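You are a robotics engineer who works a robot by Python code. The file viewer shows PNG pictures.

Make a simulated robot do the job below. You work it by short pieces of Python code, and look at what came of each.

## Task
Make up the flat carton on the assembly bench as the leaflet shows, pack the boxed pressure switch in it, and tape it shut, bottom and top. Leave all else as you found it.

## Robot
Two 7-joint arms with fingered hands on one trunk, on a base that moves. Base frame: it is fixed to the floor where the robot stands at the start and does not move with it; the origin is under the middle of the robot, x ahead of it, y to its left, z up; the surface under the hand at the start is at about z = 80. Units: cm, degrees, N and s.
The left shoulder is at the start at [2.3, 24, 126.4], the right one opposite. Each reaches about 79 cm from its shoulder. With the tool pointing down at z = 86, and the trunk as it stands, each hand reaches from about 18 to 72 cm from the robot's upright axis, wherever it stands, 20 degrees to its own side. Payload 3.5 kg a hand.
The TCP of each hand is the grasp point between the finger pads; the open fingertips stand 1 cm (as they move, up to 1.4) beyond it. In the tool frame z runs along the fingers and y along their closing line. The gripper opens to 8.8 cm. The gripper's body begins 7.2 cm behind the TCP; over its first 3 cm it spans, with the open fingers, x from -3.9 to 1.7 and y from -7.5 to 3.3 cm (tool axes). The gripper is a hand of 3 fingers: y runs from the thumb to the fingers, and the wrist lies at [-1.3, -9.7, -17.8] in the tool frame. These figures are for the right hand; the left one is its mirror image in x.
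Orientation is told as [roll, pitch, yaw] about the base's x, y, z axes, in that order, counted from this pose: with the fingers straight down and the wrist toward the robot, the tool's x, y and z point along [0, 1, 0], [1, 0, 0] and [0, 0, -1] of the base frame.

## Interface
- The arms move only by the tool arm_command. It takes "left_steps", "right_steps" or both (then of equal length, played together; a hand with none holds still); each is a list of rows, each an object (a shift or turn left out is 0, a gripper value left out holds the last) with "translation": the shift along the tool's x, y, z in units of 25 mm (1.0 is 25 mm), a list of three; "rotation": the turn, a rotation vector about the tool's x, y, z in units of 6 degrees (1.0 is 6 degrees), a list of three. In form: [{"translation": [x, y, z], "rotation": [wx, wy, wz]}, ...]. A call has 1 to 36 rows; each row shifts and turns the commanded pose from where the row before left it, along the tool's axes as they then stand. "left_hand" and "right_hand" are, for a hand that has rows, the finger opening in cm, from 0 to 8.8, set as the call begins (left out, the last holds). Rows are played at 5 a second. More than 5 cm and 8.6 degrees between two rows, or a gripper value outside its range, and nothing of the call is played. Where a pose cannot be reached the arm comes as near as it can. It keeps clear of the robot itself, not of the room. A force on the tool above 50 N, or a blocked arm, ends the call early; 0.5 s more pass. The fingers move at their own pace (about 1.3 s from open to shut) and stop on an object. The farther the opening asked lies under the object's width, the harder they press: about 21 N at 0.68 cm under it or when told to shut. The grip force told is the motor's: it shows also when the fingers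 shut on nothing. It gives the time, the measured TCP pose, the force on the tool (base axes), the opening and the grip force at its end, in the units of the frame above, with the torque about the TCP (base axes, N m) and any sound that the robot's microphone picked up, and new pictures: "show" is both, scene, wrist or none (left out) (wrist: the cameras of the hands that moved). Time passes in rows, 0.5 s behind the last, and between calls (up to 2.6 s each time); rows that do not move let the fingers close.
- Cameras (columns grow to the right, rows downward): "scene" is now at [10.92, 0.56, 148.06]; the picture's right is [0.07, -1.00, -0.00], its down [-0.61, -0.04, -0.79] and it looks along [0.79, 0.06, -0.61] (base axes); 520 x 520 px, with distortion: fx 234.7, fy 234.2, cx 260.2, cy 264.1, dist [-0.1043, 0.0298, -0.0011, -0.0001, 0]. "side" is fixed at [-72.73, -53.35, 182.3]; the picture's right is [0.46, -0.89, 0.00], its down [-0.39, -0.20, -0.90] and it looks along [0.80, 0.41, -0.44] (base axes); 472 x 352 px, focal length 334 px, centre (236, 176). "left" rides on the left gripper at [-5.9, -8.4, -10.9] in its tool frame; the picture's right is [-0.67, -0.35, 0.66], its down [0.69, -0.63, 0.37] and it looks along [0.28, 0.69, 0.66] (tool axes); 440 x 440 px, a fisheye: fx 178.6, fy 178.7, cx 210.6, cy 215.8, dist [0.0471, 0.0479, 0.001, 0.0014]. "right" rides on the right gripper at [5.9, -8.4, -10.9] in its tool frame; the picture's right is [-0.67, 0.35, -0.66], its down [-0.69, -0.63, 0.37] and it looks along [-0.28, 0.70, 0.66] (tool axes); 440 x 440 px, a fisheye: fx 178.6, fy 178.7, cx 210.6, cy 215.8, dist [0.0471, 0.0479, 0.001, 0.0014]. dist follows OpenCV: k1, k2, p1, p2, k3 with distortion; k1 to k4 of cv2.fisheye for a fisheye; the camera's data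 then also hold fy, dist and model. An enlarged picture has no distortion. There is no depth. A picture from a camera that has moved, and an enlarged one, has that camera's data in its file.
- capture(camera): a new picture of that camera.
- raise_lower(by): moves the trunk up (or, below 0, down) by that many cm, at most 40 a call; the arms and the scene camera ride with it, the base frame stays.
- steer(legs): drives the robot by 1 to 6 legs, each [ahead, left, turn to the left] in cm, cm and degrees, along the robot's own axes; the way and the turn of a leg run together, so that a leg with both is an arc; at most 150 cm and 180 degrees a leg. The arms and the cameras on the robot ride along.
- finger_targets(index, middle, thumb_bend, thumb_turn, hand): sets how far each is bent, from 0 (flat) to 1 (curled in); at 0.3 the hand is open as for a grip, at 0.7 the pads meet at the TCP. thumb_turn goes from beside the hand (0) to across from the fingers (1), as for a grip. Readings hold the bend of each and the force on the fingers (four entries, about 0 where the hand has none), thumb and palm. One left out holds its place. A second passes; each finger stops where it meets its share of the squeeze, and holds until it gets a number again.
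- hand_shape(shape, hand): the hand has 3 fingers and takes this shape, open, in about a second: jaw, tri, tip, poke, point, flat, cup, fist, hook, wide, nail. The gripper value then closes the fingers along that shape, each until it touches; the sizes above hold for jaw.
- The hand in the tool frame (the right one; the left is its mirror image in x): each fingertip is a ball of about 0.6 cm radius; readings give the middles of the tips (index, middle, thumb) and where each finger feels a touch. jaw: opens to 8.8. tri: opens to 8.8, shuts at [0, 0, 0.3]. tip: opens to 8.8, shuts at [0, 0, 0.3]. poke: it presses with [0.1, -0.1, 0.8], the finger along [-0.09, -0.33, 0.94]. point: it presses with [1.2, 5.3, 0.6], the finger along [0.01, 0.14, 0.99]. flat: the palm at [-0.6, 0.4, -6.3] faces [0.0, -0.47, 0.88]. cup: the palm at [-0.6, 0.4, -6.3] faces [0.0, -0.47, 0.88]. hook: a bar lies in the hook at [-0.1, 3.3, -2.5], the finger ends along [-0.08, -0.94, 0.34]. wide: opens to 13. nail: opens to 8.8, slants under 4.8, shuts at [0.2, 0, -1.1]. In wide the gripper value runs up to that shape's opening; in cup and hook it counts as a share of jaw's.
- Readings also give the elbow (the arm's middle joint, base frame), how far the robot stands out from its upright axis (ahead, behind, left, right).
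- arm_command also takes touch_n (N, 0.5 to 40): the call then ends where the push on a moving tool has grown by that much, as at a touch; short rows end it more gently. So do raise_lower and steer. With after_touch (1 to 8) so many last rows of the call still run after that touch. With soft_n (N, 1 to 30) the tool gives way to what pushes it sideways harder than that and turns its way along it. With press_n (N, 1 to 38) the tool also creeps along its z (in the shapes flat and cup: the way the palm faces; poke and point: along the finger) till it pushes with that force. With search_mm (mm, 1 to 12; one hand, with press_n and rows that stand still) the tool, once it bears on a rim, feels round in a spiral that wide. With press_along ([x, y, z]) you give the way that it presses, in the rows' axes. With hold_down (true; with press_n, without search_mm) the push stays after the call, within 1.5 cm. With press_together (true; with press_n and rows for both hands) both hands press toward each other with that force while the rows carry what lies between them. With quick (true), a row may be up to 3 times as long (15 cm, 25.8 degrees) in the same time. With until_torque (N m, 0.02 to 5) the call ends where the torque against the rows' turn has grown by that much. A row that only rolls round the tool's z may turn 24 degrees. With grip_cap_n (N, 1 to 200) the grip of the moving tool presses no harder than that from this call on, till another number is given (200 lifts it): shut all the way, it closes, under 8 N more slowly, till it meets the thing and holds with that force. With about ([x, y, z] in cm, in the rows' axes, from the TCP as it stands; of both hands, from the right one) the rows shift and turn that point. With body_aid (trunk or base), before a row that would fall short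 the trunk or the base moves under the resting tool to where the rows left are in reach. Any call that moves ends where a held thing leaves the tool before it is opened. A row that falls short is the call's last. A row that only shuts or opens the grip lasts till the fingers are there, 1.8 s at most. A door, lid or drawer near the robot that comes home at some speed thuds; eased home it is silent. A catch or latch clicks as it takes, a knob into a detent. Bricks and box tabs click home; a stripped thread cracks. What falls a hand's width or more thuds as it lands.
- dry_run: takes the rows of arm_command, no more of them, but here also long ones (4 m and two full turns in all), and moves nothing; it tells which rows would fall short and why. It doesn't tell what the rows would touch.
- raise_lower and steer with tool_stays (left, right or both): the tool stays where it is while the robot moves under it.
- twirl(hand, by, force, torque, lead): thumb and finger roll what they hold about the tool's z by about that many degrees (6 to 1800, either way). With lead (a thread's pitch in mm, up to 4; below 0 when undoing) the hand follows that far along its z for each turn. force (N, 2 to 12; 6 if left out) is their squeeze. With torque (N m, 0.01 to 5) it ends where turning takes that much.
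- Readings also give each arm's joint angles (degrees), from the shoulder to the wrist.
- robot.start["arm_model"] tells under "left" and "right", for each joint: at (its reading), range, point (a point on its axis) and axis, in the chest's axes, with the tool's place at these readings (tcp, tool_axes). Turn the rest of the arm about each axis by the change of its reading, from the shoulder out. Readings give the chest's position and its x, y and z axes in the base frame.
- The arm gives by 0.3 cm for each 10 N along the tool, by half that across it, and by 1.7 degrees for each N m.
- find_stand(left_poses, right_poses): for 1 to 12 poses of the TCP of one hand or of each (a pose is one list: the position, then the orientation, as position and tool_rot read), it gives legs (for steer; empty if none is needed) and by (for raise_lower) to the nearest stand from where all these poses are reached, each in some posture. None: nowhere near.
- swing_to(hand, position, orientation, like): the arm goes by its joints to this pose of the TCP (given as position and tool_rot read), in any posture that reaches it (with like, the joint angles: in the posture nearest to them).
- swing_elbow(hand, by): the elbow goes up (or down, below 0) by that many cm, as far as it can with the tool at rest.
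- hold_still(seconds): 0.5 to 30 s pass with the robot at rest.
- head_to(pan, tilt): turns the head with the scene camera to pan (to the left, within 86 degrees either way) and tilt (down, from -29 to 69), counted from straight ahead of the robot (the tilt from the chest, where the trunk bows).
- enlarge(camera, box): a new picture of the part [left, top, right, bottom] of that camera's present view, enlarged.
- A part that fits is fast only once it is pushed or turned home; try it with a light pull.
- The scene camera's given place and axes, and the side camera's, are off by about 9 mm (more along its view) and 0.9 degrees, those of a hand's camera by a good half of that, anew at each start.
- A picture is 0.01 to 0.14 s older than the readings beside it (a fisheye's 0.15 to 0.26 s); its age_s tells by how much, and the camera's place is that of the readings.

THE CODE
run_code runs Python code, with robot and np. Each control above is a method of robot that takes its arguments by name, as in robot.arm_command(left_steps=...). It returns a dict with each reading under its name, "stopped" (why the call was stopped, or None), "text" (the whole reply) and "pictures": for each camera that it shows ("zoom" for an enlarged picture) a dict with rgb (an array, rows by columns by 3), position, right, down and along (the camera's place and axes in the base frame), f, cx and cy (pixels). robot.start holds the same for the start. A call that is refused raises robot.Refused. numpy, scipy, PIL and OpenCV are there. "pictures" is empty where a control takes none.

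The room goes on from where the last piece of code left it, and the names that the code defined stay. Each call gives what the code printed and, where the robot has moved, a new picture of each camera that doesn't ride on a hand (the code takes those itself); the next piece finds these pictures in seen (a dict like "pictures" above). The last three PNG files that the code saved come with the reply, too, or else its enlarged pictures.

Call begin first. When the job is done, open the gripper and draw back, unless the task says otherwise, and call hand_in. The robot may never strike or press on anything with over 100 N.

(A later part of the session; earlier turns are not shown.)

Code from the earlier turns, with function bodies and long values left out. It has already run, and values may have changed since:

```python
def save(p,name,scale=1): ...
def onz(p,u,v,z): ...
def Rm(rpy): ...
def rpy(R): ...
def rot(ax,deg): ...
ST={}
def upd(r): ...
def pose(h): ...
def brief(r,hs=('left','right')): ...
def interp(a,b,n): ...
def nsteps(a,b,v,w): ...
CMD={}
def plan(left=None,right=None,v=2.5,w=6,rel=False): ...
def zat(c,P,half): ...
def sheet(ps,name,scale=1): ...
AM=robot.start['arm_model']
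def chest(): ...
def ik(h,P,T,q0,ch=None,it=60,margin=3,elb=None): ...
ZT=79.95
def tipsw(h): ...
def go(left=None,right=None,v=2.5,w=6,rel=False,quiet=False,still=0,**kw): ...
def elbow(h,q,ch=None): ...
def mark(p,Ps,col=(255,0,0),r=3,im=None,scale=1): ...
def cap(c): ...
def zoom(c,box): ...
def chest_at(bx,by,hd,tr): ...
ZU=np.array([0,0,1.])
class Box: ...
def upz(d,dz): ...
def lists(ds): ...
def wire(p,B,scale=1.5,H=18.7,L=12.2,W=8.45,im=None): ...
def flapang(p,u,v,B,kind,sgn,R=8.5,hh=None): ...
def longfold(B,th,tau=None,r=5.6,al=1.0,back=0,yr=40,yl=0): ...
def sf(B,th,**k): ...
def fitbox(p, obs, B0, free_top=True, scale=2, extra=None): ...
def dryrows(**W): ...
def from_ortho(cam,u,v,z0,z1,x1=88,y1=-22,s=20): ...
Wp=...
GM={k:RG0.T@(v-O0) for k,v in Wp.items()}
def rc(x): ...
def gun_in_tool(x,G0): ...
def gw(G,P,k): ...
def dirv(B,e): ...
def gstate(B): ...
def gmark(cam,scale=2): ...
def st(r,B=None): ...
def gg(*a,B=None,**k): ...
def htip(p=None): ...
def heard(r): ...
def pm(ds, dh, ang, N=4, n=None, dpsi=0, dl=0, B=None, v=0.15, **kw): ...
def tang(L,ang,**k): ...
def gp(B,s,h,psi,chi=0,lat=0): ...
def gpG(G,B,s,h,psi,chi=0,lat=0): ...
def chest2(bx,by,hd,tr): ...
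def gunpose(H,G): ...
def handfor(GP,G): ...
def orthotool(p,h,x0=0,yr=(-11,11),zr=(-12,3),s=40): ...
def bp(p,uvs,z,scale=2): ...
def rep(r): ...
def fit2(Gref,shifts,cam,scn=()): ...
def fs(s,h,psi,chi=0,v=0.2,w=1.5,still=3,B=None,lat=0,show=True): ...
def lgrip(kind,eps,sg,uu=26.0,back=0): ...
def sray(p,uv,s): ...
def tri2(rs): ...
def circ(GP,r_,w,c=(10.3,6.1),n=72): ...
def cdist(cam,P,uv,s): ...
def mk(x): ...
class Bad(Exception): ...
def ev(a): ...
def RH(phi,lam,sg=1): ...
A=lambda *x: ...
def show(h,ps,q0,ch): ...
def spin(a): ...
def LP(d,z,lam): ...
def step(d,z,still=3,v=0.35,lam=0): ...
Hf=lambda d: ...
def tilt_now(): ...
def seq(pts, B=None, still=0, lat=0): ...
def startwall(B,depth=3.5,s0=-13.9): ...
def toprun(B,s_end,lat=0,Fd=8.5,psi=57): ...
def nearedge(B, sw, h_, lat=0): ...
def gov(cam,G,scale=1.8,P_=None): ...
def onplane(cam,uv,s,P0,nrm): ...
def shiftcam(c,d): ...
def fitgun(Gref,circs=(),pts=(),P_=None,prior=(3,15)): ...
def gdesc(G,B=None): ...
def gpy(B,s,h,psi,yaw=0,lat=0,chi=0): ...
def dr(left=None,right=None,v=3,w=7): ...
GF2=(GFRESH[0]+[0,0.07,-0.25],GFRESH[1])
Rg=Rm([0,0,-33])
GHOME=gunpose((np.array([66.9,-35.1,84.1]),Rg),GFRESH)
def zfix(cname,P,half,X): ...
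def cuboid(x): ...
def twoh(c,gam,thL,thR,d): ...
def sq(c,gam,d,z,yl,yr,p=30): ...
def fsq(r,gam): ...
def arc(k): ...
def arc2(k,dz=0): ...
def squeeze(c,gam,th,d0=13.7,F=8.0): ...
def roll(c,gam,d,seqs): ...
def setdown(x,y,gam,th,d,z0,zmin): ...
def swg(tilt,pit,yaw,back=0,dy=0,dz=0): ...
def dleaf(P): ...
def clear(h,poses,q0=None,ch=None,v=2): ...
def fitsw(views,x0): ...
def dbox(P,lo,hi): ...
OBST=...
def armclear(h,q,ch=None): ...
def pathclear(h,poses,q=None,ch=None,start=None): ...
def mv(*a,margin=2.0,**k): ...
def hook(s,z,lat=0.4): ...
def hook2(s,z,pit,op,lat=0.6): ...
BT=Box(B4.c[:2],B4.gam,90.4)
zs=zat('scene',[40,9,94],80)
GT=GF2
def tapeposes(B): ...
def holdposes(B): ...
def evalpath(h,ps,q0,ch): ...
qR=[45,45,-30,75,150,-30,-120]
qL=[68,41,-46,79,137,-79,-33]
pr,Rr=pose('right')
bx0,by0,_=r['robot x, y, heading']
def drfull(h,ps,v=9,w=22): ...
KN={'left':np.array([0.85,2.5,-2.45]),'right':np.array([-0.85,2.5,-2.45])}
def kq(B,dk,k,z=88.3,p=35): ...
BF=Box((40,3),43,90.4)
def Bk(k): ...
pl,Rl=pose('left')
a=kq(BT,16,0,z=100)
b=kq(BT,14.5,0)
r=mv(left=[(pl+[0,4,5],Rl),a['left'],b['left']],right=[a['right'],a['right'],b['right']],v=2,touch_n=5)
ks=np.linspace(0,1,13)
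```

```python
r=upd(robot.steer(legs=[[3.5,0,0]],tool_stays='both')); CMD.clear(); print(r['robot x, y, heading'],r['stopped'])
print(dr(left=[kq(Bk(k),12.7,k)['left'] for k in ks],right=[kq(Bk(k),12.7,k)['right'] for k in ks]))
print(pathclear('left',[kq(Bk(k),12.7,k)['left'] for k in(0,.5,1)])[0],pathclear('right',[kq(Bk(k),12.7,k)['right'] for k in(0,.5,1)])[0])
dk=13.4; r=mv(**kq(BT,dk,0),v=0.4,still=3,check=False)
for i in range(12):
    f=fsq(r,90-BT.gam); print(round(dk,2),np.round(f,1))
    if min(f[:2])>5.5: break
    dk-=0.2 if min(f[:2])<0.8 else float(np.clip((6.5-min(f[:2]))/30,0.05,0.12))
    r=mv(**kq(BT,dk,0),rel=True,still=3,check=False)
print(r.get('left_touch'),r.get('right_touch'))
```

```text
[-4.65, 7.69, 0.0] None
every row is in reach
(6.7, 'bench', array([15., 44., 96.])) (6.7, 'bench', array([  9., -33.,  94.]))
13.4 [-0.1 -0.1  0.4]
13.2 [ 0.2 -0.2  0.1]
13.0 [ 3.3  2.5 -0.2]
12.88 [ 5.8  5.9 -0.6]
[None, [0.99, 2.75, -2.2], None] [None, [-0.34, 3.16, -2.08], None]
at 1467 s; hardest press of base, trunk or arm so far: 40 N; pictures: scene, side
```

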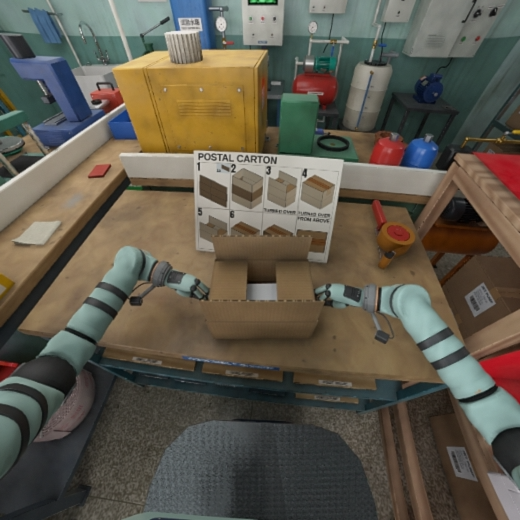

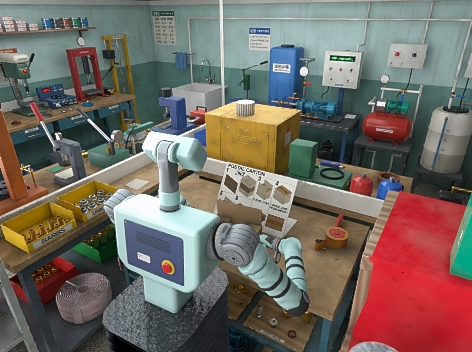

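```python
for part in(ks[1:5],ks[5:9],ks[9:]):
    r=mv(left=[kq(Bk(k),dk,k)['left'] for k in part],right=[kq(Bk(k),dk,k)['right'] for k in part],v=0.7,w=2,rel=True,still=2); f=fsq(r,90-Bk(part[-1]).gam); print(np.round(f,1),np.round(r['left_elbow']),np.round(r['right_elbow']))
    if min(f[:2])<2: raise Bad('lost')
    if min(f[:2])<4.5: dk-=0.06
    if min(f[:2])>10: dk+=0.08
r=go(**kq(BF,13.7,1),v=0.25,rel=True,quiet=True)
r=mv(**kq(BF,15.5,1),v=0.8); brief(r)
zs=zat('scene',BF.P(0,0,0),85); wire(zs,BF,scale=1.8,L=12.15,W=8.55,H=10.45).save('a.png')
```

```text
[5.8 5.4 1.6] [ 9. 45. 93.] [ 14. -32.  96.]
[ 7.2  6.9 -0.5] [ 3. 43. 91.] [ 19. -29.  99.]
[ 5.4  5.2 -0.7] [-2. 39. 89.] [ 26. -23. 104.]
Traceback (most recent call last):
  File "code281", line 8, in <module>
    r=mv(**kq(BF,15.5,1),v=0.8); brief(r)
  File "code252", line 28, in mv
    return _mv0(*a,**k)
  File "code154", line 8, in mv
    if 'every row' not in d['text']: raise Bad('dry run: '+d['text'][:400])
                                     ^^^^^^^^^^^^^^^^^^^^^^^^^^^^^^^^^^^^^^
Bad: dry run: right hand would fall short: row 1, 2, 3 (row 1: the arm is stretched; short by 0.8 cm and 0.0 degrees; the last pose is in reach with the trunk moved by -10.0 cm; with body_aid the robot looks for a place from which the rows are in reach)
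left fingertips at the last pose, as now bent (base frame): [[27.0, 14.2, 84.3], [28.1, 14.8, 84.4], [27.8, 13.4, 85.4]]
right fingertips at the last pose, as n
at 1475 s; hardest press of base, trunk or arm so far: 40 N; pictures: scene, side
```

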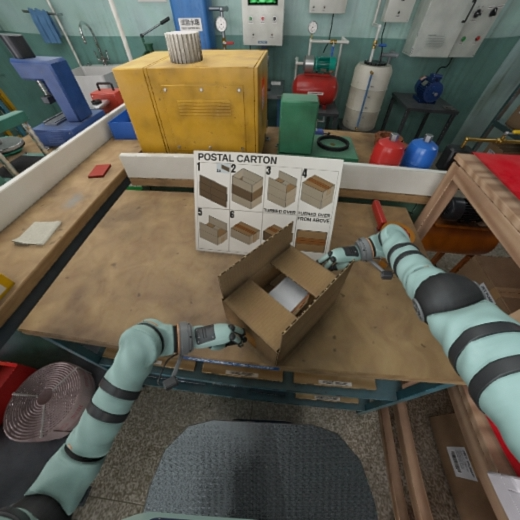

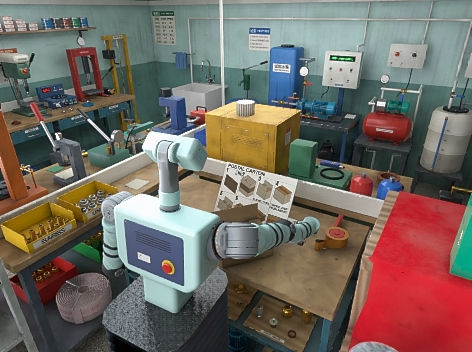

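```python
pl,Rl=pose('left'); pr,Rr=pose('right')
r=mv(left=[(pl+[-1,1.5,2],Rl),(pl+[0,8,17],Rm([0,-25,-85]))],right=[(pr+[-0.3,-2,2.5],Rr),(pr+[-3,-7,16],Rm([0,-25,85]))],v=1.5); brief(r)
zs=zat('scene',BF.P(0,0,0),85); wire(zs,BF,scale=1.8,L=12.15,W=8.55,H=10.45).save('a.png')
```

```text
L [ 29.09  20.64 101.79] [  0.1 -25.  -84.9] F [-0.2  0.2 -0.1] M [ 0.01 -0.02  0.02] w 0.0 g 20.7 elb [  9.  53. 100.]
R [ 46.25 -14.09 100.74] [ -0.4 -25.2  85.2] F [0.9 0.7 0.2] M [0.01 0.03 0.  ] w 0.0 g 20.3 elb [ 19. -35. 104.]
at 1479 s; hardest press of base, trunk or arm so far: 40 N; pictures: scene, side, a.png
```

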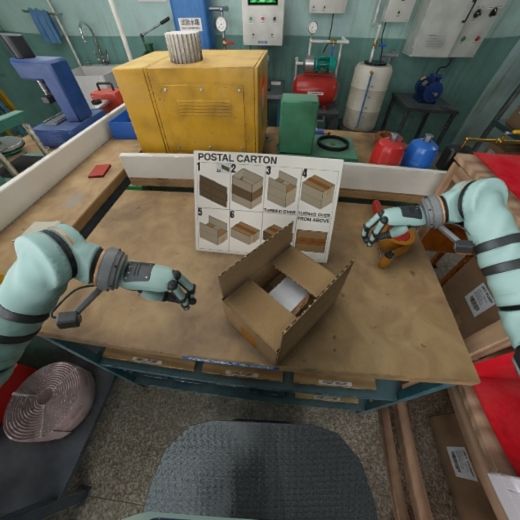

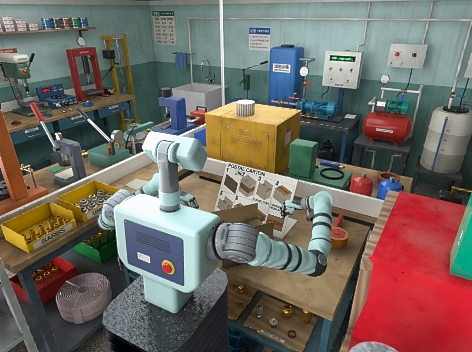

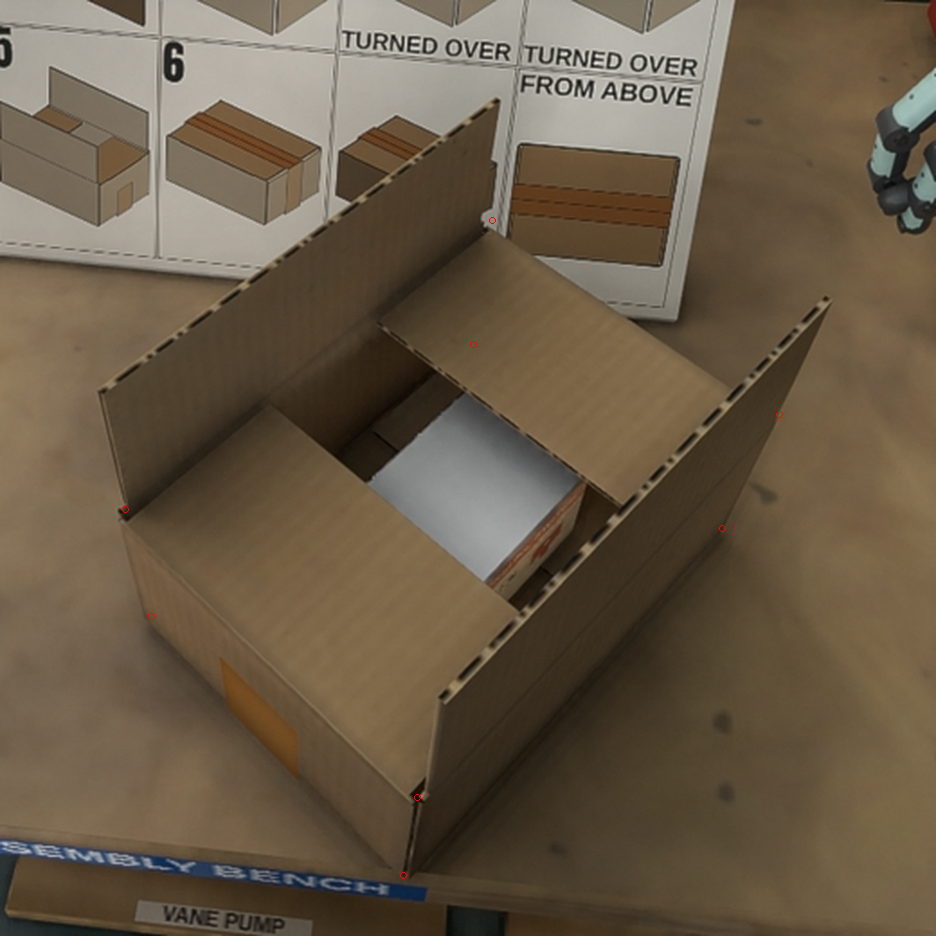

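```python
obs=[((12.15,8.55,0),(120,513)),((12.15,-8.55,0),(421,801)),((12.15,-8.55,('z',ZT)),(406,879)),((12.15,8.55,('z',ZT)),(148,620)),((-12.15,8.55,0),(490,223)),((-12.15,-8.55,('z',ZT)),(724,532))]
B5=fitbox(zs,obs,BF,scale=1.8); BT=Box(B5.c[:2],B5.gam,90.4)
a=longfold(BT,-5,back=2.0)
for h in('left','right'):
    ps=[(a[h][0]+9*ZU,a[h][1]),a[h]]+[longfold(BT,t)[h] for t in(0,30,60,90)]
    b,q=pathclear(h,ps); print(h,b,np.round(q),dr(**{h:ps}),np.round(a[h][0],1),np.round(rpy(a[h][1])))
```

```text
fit [39.85  3.03 42.74 90.38  1.    1.01] res [ 3. -1. -1.  2. -0.  2.  1. -1. -1. -1. -2. -1.]
left (np.float64(11.9), 'leaflet', array([ 28.,  30., 105.])) [  64.   11.  -33.   47.  146. -126.  -49.] every row is in reach [47.4 12.7 95.5] [   0.  -11. -133.]
right (np.float64(8.1), 'rack', array([ 16., -39., 106.])) [ 24.  28. -20. 115.  91. -80. -29.] every row is in reach [30.5 -5.6 95.5] [-7. -9. 88.]
at 1479 s; hardest press of base, trunk or arm so far: 40 N; pictures: scene, side
```

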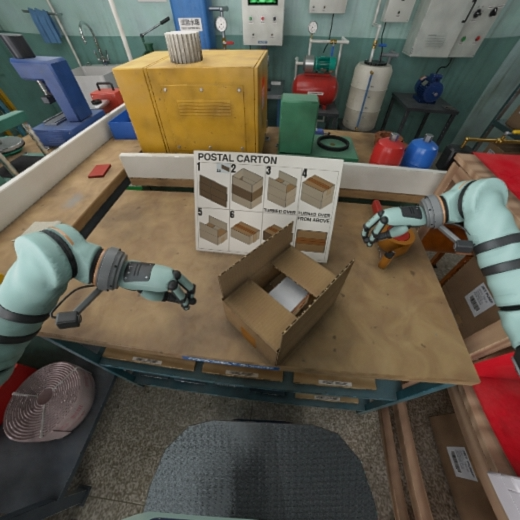

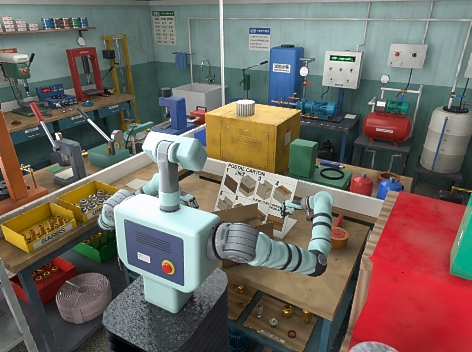

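```python
pl,Rl=pose('left'); pr,Rr=pose('right')
r=mv(left=[(pl+3*ZU,Rl),(a['left'][0]+9*ZU,a['left'][1])],right=[(pr+3*ZU,Rr),(a['right'][0]+9*ZU,a['right'][1])],v=2.2)
r=mv(**a,v=1.2,touch_n=4)
def lf(ths,v=0.6,tn=12):
    Ws=[longfold(BT,t) for t in ths]; r=mv(left=[w['left'] for w in Ws],right=[w['right'] for w in Ws],v=v,w=2,touch_n=tn,still=1)
    print(ths[-1],'L',np.round([np.array(r['left_force'])@x for x in(BT.t,BT.n,ZU)],1),'R',np.round([np.array(r['right_force'])@x for x in(BT.t,BT.n,ZU)],1)); return r
for grp in([0,10],[20,30],[45]):
    r=lf(grp)
    if r['bad']: break
zs=zat('scene',BT.P(0,0,2),85); save(zs,'a.png',1.8)
```

```text
10 L [-0.7  4.   3.5] R [ 1.4 -3.6  0.3]
30 L [-0.9  6.4  4.3] R [ 0.2 -5.9  1. ]
45 L [-0.9  6.3  2.5] R [ 0.4 -5.3  2.1]
at 1492 s; hardest press of base, trunk or arm so far: 40 N; pictures: scene, side, a.png
```

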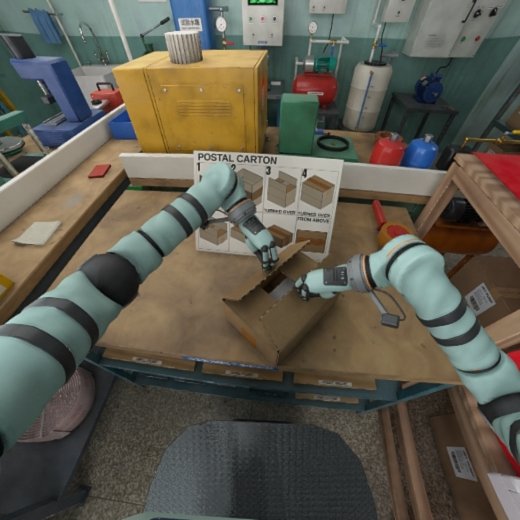

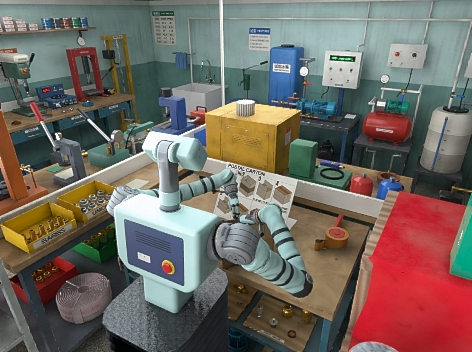

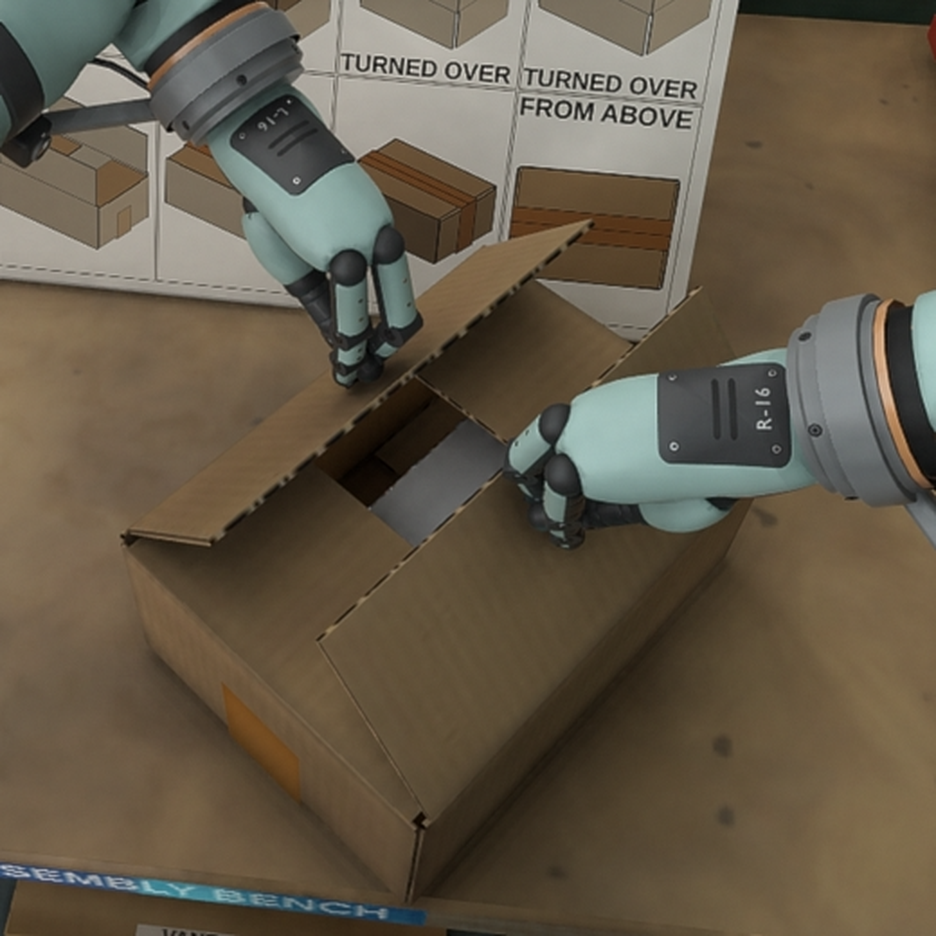

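```python
for grp in([55,65],[75,82],[87],[90]):
    r=lf(grp,v=0.5)
    if r['bad']: break
for h in('left','right'): print([np.round(BT.loc(t),2) for t in tipsw(h)])
zs=zat('scene',BT.P(0,0,2),85); sheet([zs,cap('left')],'a.png',1.8)
```

```text
65 L [0.2 2.1 4.8] R [ 1.2 -4.1  4.7]
82 L [-0.1 -0.   5.5] R [-0.4 -3.6  5.6]
87 L [-2.6 -0.6  5.1] R [-1.2 -0.7  5.6]
90 L [-1.9  1.6  4.8] R [-0.4 -1.9  4.6]
[array([1.38, 3.34, 0.97]), array([0.18, 3.62, 1.1 ]), array([0.8 , 2.09, 1.89])]
[array([ 0.89, -3.3 ,  0.81]), array([ 0.04, -2.34,  1.21]), array([ 1.39, -2.18,  1.57])]
at 1499 s; hardest press of base, trunk or arm so far: 40 N; pictures: scene, side, a.png
```

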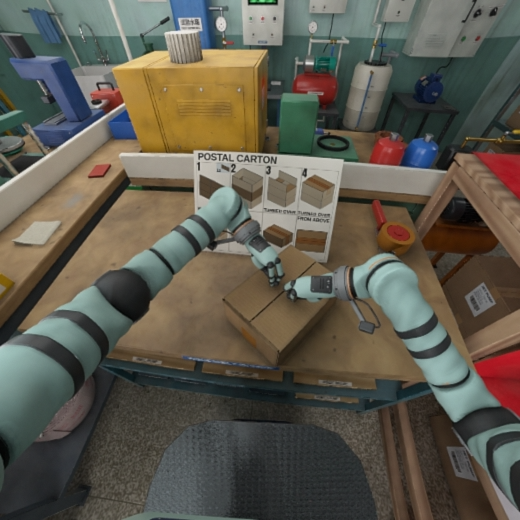

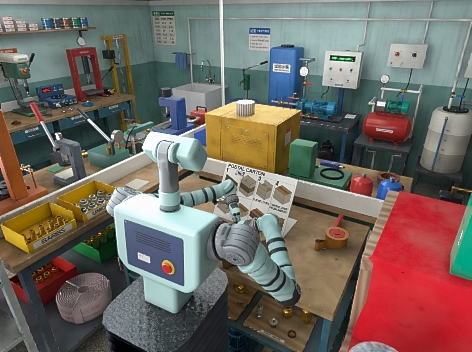

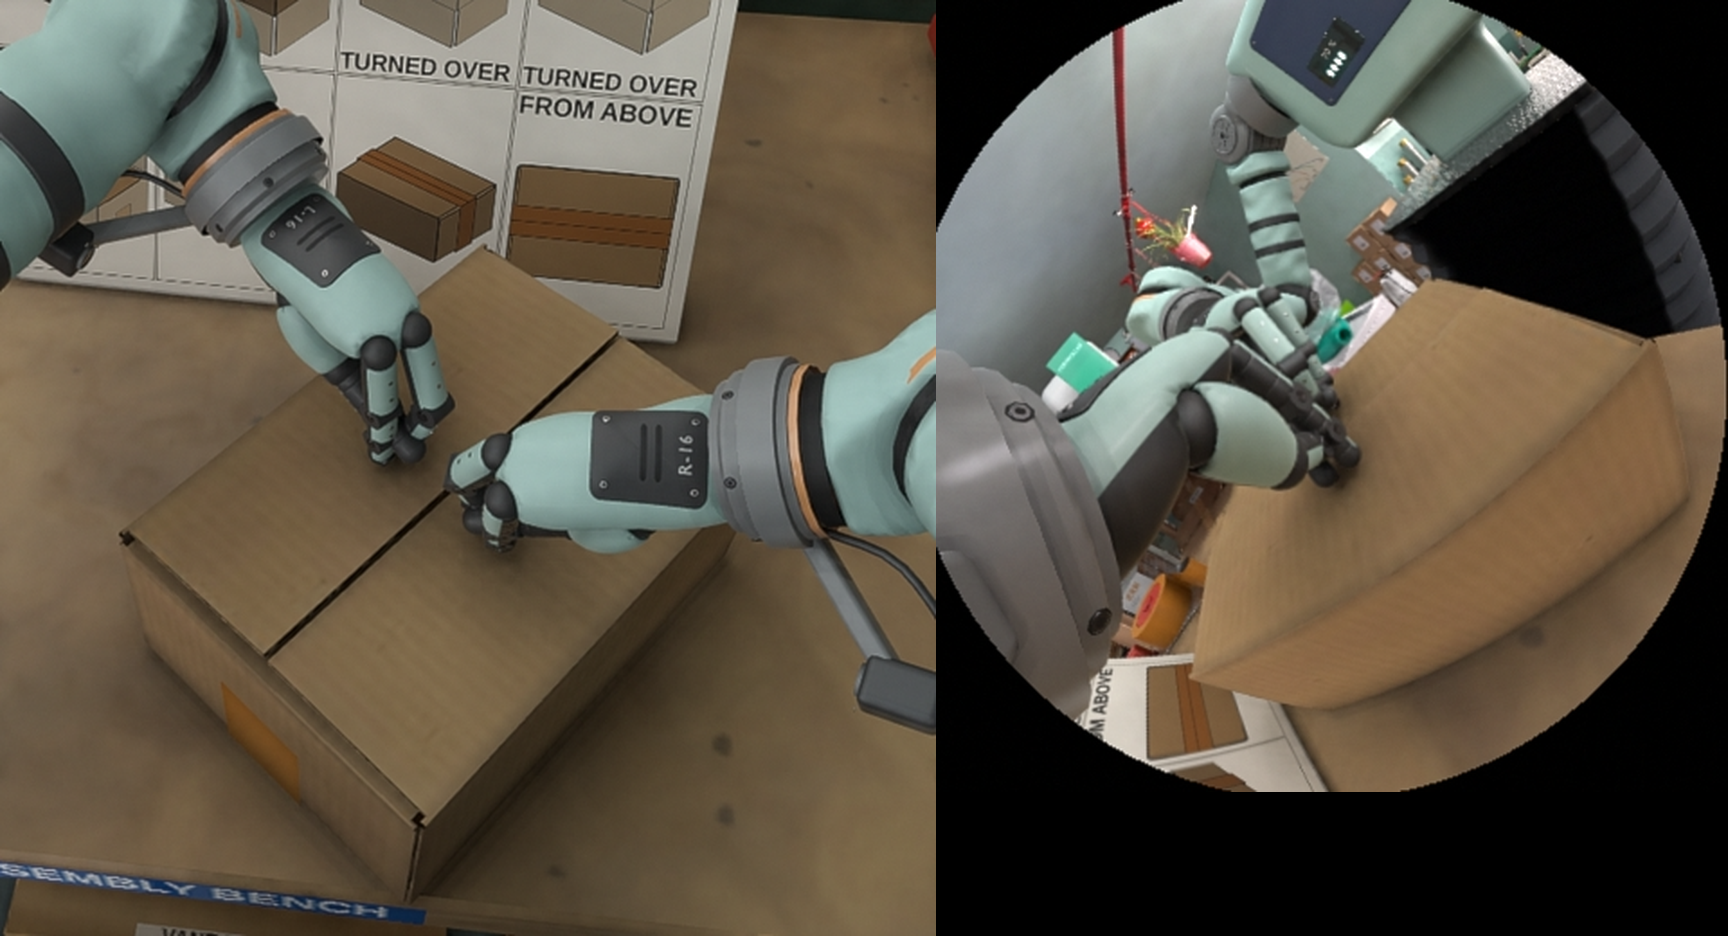

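```python
import inspect
ps=[cap(c) for c in('scene','side','left','right')]
print(GHOME, GF2, GT)
```

```text
(ps, name, scale=1)
(array([ 56.7 , -28.77,  82.86]), array([[ 1.  , -0.03, -0.01],
       [-0.03, -1.  , -0.  ],
       [-0.01,  0.  , -1.  ]])) (array([ -0.25, -11.93,   0.99]), array([[ 0.52, -0.85, -0.01],
       [ 0.85,  0.52, -0.01],
       [ 0.01, -0.  ,  1.  ]])) (array([ -0.25, -11.93,   0.99]), array([[ 0.52, -0.85, -0.01],
       [ 0.85,  0.52, -0.01],
       [ 0.01, -0.  ,  1.  ]]))
at 1500 s; hardest press of base, trunk or arm so far: 40 N; pictures: none, as the robot has not moved
```

```python
sheet(ps[:2],'a.png',1.7); sheet(ps[2:],'b.png',1.8)
z=zat('scene',BT.P(0,0,0),70); save(z,'c.png',1)
brief(upd(robot.hold_still(seconds=0.5)))
```

```text
L [40.79  5.91 91.72] [  -0.2  -24.9 -132.6] F [ 1.2 -0.5  3.7] M [-0.02  0.01 -0.01] w 0.0 g 21.1 elb [ 28.  31. 105.]
R [37.25  1.95 91.41] [-17.  -19.2  90.2] F [0.2 0.8 4.9] M [-0.03  0.02  0.01] w 0.0 g 21.3 elb [ 12. -29.  94.]
  > left_touch: [[-0.54, -0.07, -0.25], -, -]
  > right_touch: [[0.43, -0.28, -0.18], -, -]
at 1500 s; hardest press of base, trunk or arm so far: 40 N; pictures: scene, side, a.png, b.png, c.png
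```

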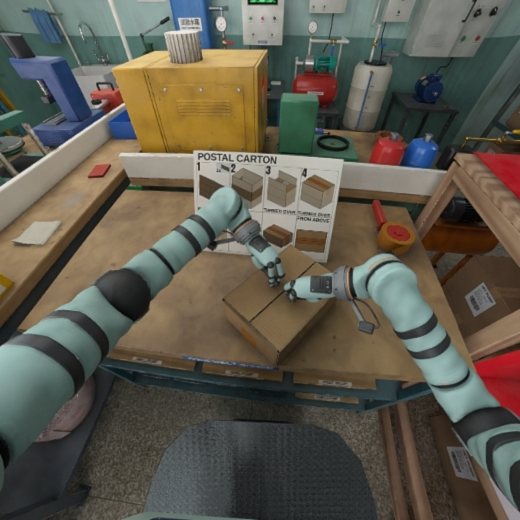

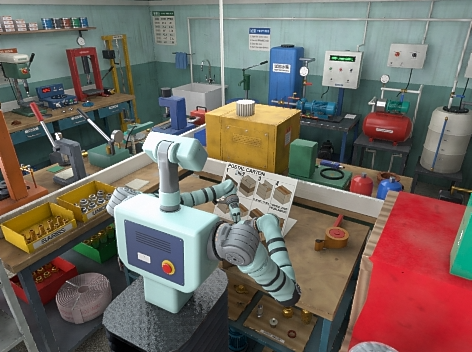

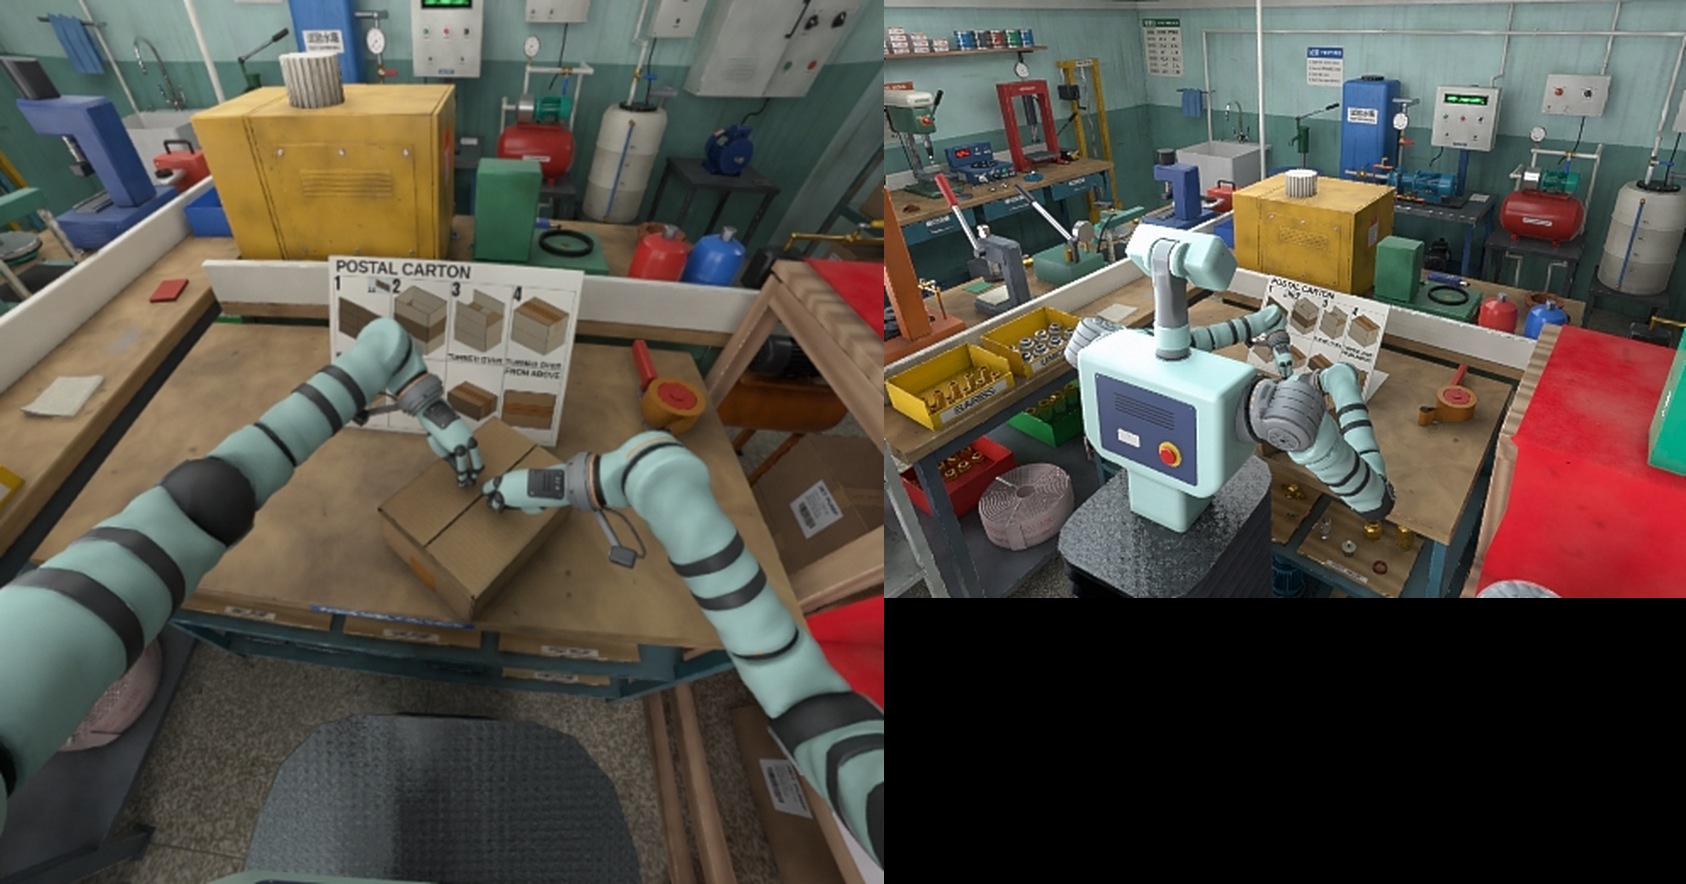

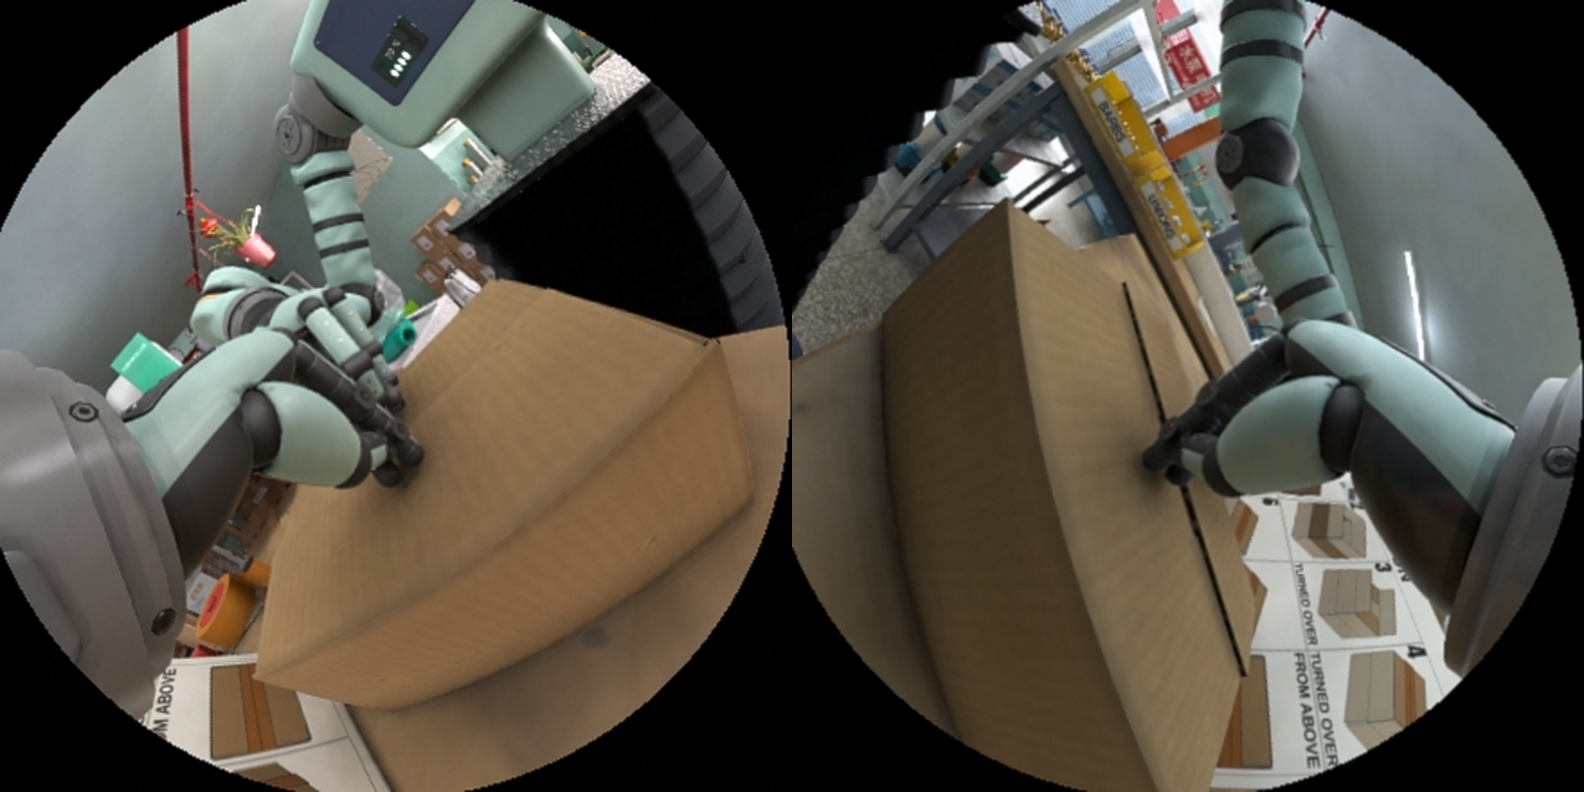

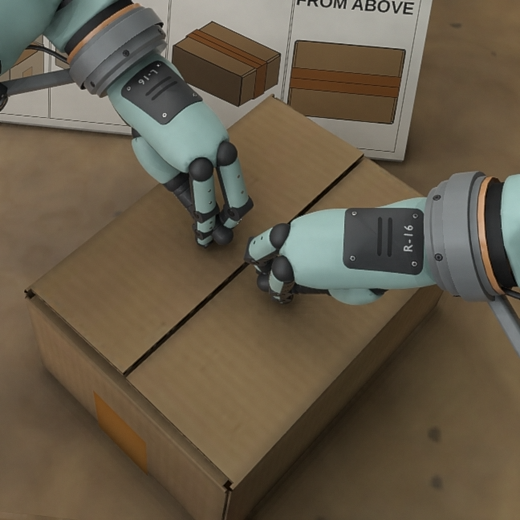

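```python
BX=BT
for k in (0.25,0.5,0.7):
    W=longfold(BT,90,back=-k)
    r=mv(left=W['left'],right=W['right'],v=0.3,w=2,still=3,quiet=True)
    print(k,'L',r.get('left_mean force',r['left_force']),'R',r.get('right_mean force',r['right_force']), 'tipsL',np.round([BT.loc(x) for x in tipsw('left')],2).tolist(),'tipsR',np.round([BT.loc(x) for x in tipsw('right')],2).tolist())
    if max(r['left_force'][2],r['right_force'][2])>11: break
z=zat('scene',BT.P(0,0,0),70); save(z,'c.png',1.5)
```

```text
0.25 L [-0.87, 1.58, 3.47] R [0.69, 1.37, 3.77] tipsL [[1.18, 3.37, 0.68], [-0.12, 3.62, 0.86], [0.71, 2.08, 1.72]] tipsR [[0.87, -3.39, 0.78], [0.02, -2.42, 1.17], [1.36, -2.26, 1.54]]
0.5 L [1.9, -0.63, 5.06] R [1.84, 1.25, 12.69] tipsL [[1.46, 3.28, 0.64], [0.16, 3.54, 0.81], [0.93, 1.95, 1.66]] tipsR [[0.96, -3.36, 0.61], [0.11, -2.4, 1.0], [1.45, -2.24, 1.37]]
at 1503 s; hardest press of base, trunk or arm so far: 40 N; pictures: scene, side, c.png
```

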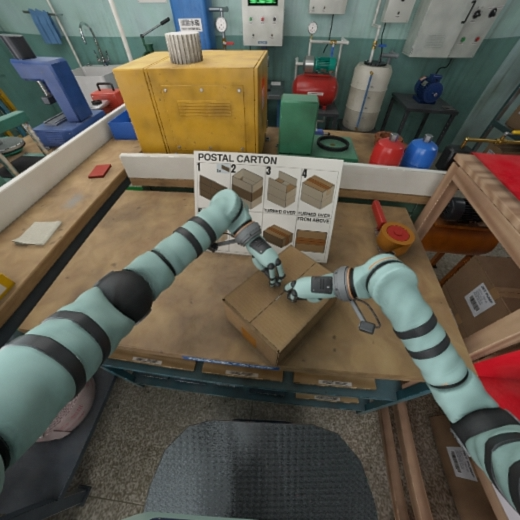

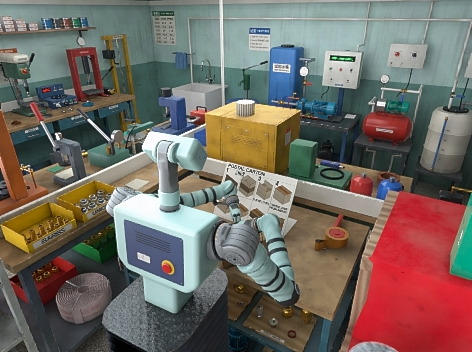

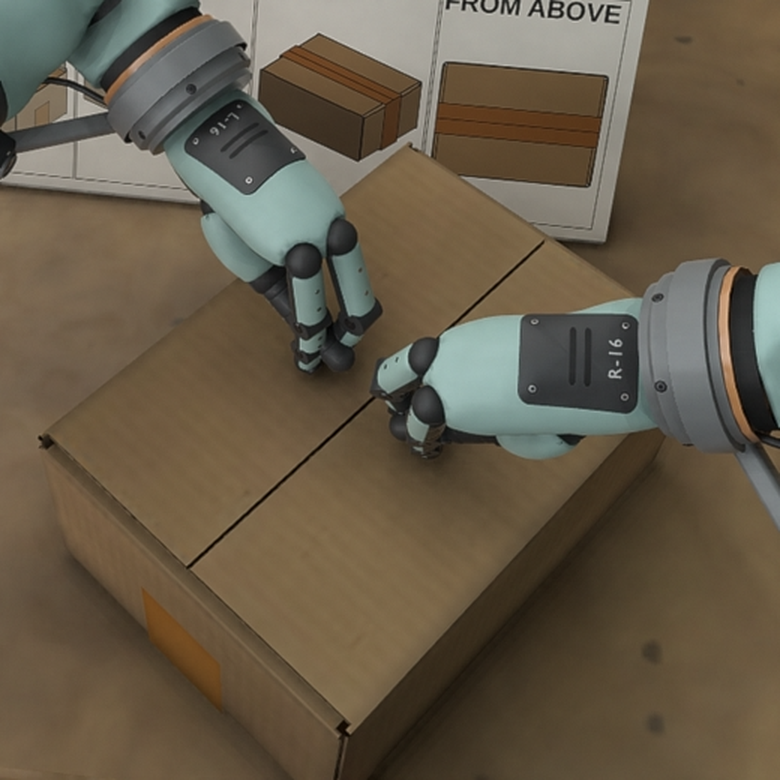

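```python
pts={'nl':(48,437),'nr':(349,731),'fl':(413,146),'sn':(189,568),'sf':(544,241)}
for k,(u,v) in pts.items():
    P=onz(z,(u+.5)/1.5-.5,(v+.5)/1.5-.5,90.4) if onz.__code__.co_argcount==4 else onz(z,((u+.5)/1.5-.5,(v+.5)/1.5-.5),90.4)
    print(k,np.round(P,2),np.round(BT.loc(P),2))
# fingertips as check of the camera
im=mark(z,np.r_[tipsw('left'),tipsw('right')],scale=1.5,r=5); im.save('c.png')
```

```text
nl [36.84 17.28 90.4 ] [11.88  8.42  0.  ]
nr [25.17  4.73 90.4 ] [11.94 -8.72  0.  ]
fl [54.3  1.2 90.4] [-11.85   8.46   0.  ]
sn [31.2  10.94 90.4 ] [11.72 -0.06  0.  ]
sf [48.36 -4.74 90.4 ] [-11.52   0.07   0.  ]
at 1503 s; hardest press of base, trunk or arm so far: 40 N; pictures: c.png
```

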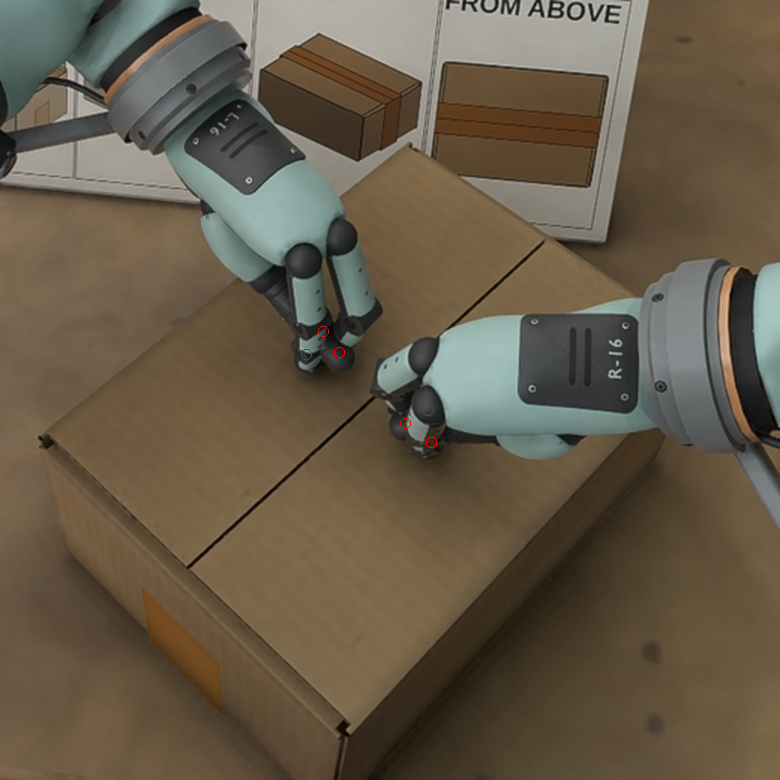

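```python
Ws=[longfold(BT,t) for t in (85,75,65,55,50)]
r=mv(left=[w['left'] for w in Ws],right=[w['right'] for w in Ws],v=0.8,w=3,still=1)
L=pose('left'); R=pose('right')
r=mv(left=(L[0]+[0,0,7]+2*BT.n,L[1]),right=(R[0]+[0,0,7]-2*BT.n,R[1]),v=1.5)
z=zat('scene',BT.P(0,0,0),75); save(z,'c.png',1.5)
print(np.round(ST['right_joint angles']),np.round(ST['left_joint angles']))
print({k:v for k,v in ST.items() if 'base' in k or 'trunk' in k or 'chest' in k})
```

```text
[ 35.  42. -17. 128. 105. -90.  -3.] [  74.   22.  -38.   54.  159. -129.  -38.]
{'trunk travel left (down, up)': [-26.3, 19.2], 'chest position': [-4.63, 7.39, 118.8], 'chest axes': [[0.9949, 0.0, -0.1011], [0.0001, 1.0, 0.0006], [0.1011, -0.0006, 0.9949]], 'hardest press of base, trunk or arm so far': '40 N'}
at 1507 s; hardest press of base, trunk or arm so far: 40 N; pictures: scene, side, c.png
```

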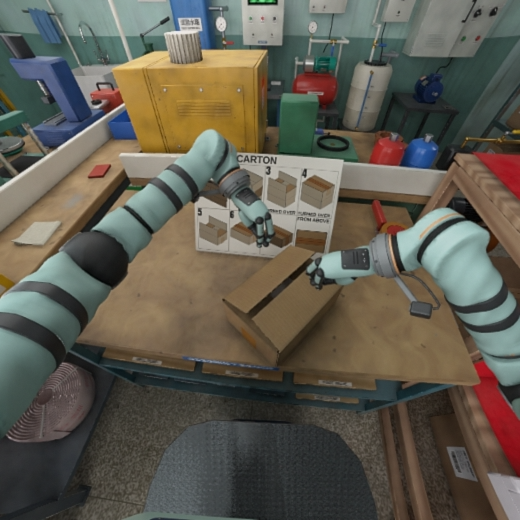

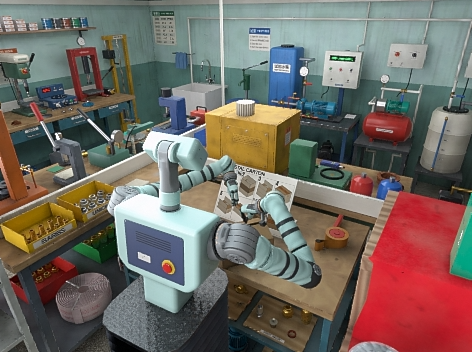

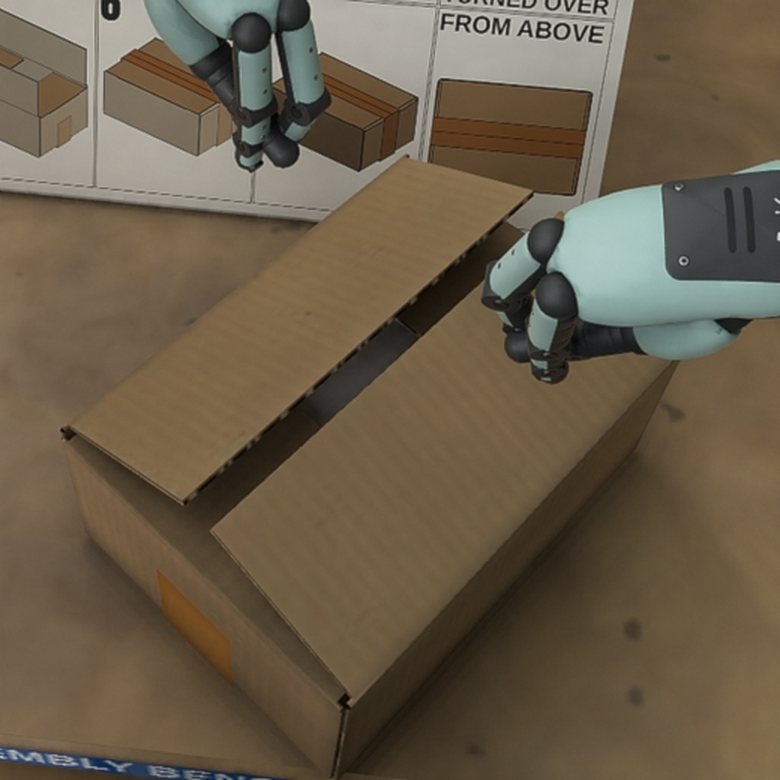

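```python
print(pose('right')[0],rpy(pose('right')[1]),pose('left')[0],rpy(pose('left')[1]))
print([k for k in ST.keys()])
print(GM, Wp if 'Wp' in globals() else None)
```

```text
[ 34.5   -1.61 101.58] [-13.3 -14.4  88.8] [ 43.68   8.64 101.57] [  -0.1  -19.2 -132.7]
['stopped', 'text', 't', 'left_position', 'left_tool_rot', 'left_force', 'left_moment', 'left_gripper_width', 'left_finger_force', 'left_shape', 'left_bend', 'left_finger forces', 'left_fingertips', 'left_joint angles', 'left_elbow', 'right_position', 'right_tool_rot', 'right_force', 'right_moment', 'right_gripper_width', 'right_finger_force', 'right_shape', 'right_bend', 'right_finger forces', 'right_fingertips', 'right_joint angles', 'right_elbow', 'trunk travel left (down, up)', 'robot x, y, heading', 'stands out', 'chest position', 'chest axes', 'head pan, tilt', 'arm_model', "left joints allow a turn about the tool's z of", "right joints allow a turn about the tool's z of", 'left_touch', 'stopped in row 13 (left hand)', 'stopped in row 8 (left hand)', 'left_mean force', 'right_mean force', 'stopped in row 3 (left hand)', 'right_touch', 'stopped in row 7 (right hand)', 'stopped in row 19 (right hand)', 'stopped in row 6 (left hand)', 'right hand out of reach, approached as far as the arm can', 'stopped in row 18 (right hand)', 'stopped in row 18 (left hand)', 'left hand out of reach, approached as far as the arm can', 'stopped in row 16 (right hand)', 'stops so far', 'stopped in row 2 (right hand)', 'left_still pressing with', 'stopped in row 15 (right hand)', 'heard', 'stopped in row 7 (left hand)', 'stopped in row 4 (right hand)', 'stopped in row 11 (right hand)', 'the right forearm leant on something, up to 27 N', 'the right forearm leant on something, up to 5 N', 'stopped in row 3 (right hand)', 'the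 right forearm leant on something, up to 41 N', 'hardest press of base, trunk or arm so far', 'stopped in row 8 (right hand)', 'stopped in row 9 (right hand)', 'stopped in row 9 (left hand)', 'stopped in row 10 (right hand)']
{'roller': array([ 0.  ,  0.  , -2.65]), 'hub': array([10.44,  6.17, -2.45]), 'btip': array([ 1.07,  2.47, -2.7 ]), 'plate': array([18.23,  2.24,  2.85]), 'hend': array([28.6 ,  3.41, -1.95]), 'knob': array([10.44,  6.17, -3.  ])} {'roller': array([ 55.94, -28.59,  85.7 ]), 'hub': array([ 66.2 , -35.06,  85.5 ]), 'btip': array([ 56.94, -31.1 ,  85.75]), 'plate': array([ 74.09, -31.35,  80.2 ]), 'hend': array([ 84.43, -32.82,  85.  ]), 'knob': array([ 66.2 , -35.06,  86.05])}
at 1507 s; hardest press of base, trunk or arm so far: 40 N; pictures: none, as the robot has not moved
```

```python
print(ST['robot x, y, heading'],ST['trunk travel left (down, up)'])
c0,C0=chest(); bx,by,hd=ST['robot x, y, heading']
chG=(c0+np.array([0-bx,2-by,0]),C0)
HG=(np.array([66.9,-35.1,84.1]),Rg)
P1=[(np.array([42.,-12,106]),Rm([0,-10,60])),(np.array([52.,-24,104]),Rm([0,-5,15])),(np.array([63.,-33,97]),Rg),(HG[0]+[0,0,8],Rg),HG]
st0=(pose('right')[0]+np.array([0-bx,2-by,0]),pose('right')[1])
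q=show('right',P1,ST['right_joint angles'],chG)
print(pathclear('right',P1,ch=chG,start=st0))
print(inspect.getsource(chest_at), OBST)
```

```text
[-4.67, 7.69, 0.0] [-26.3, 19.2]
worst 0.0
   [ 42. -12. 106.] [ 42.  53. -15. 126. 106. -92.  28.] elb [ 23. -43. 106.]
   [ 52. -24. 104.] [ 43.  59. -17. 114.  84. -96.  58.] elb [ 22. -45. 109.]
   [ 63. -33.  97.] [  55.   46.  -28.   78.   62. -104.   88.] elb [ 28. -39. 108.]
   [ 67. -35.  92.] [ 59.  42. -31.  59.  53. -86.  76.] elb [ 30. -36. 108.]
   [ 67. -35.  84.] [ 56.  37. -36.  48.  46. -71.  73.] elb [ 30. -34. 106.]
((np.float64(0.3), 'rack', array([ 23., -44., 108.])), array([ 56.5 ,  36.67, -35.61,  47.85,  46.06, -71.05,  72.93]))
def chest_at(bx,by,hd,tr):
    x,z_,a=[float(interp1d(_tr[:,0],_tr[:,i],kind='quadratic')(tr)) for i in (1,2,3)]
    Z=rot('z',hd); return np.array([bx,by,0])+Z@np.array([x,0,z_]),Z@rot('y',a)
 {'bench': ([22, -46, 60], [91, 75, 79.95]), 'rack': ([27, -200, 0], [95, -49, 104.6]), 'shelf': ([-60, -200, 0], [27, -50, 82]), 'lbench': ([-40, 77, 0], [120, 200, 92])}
at 1507 s; hardest press of base, trunk or arm so far: 40 N; pictures: none, as the robot has not moved
```

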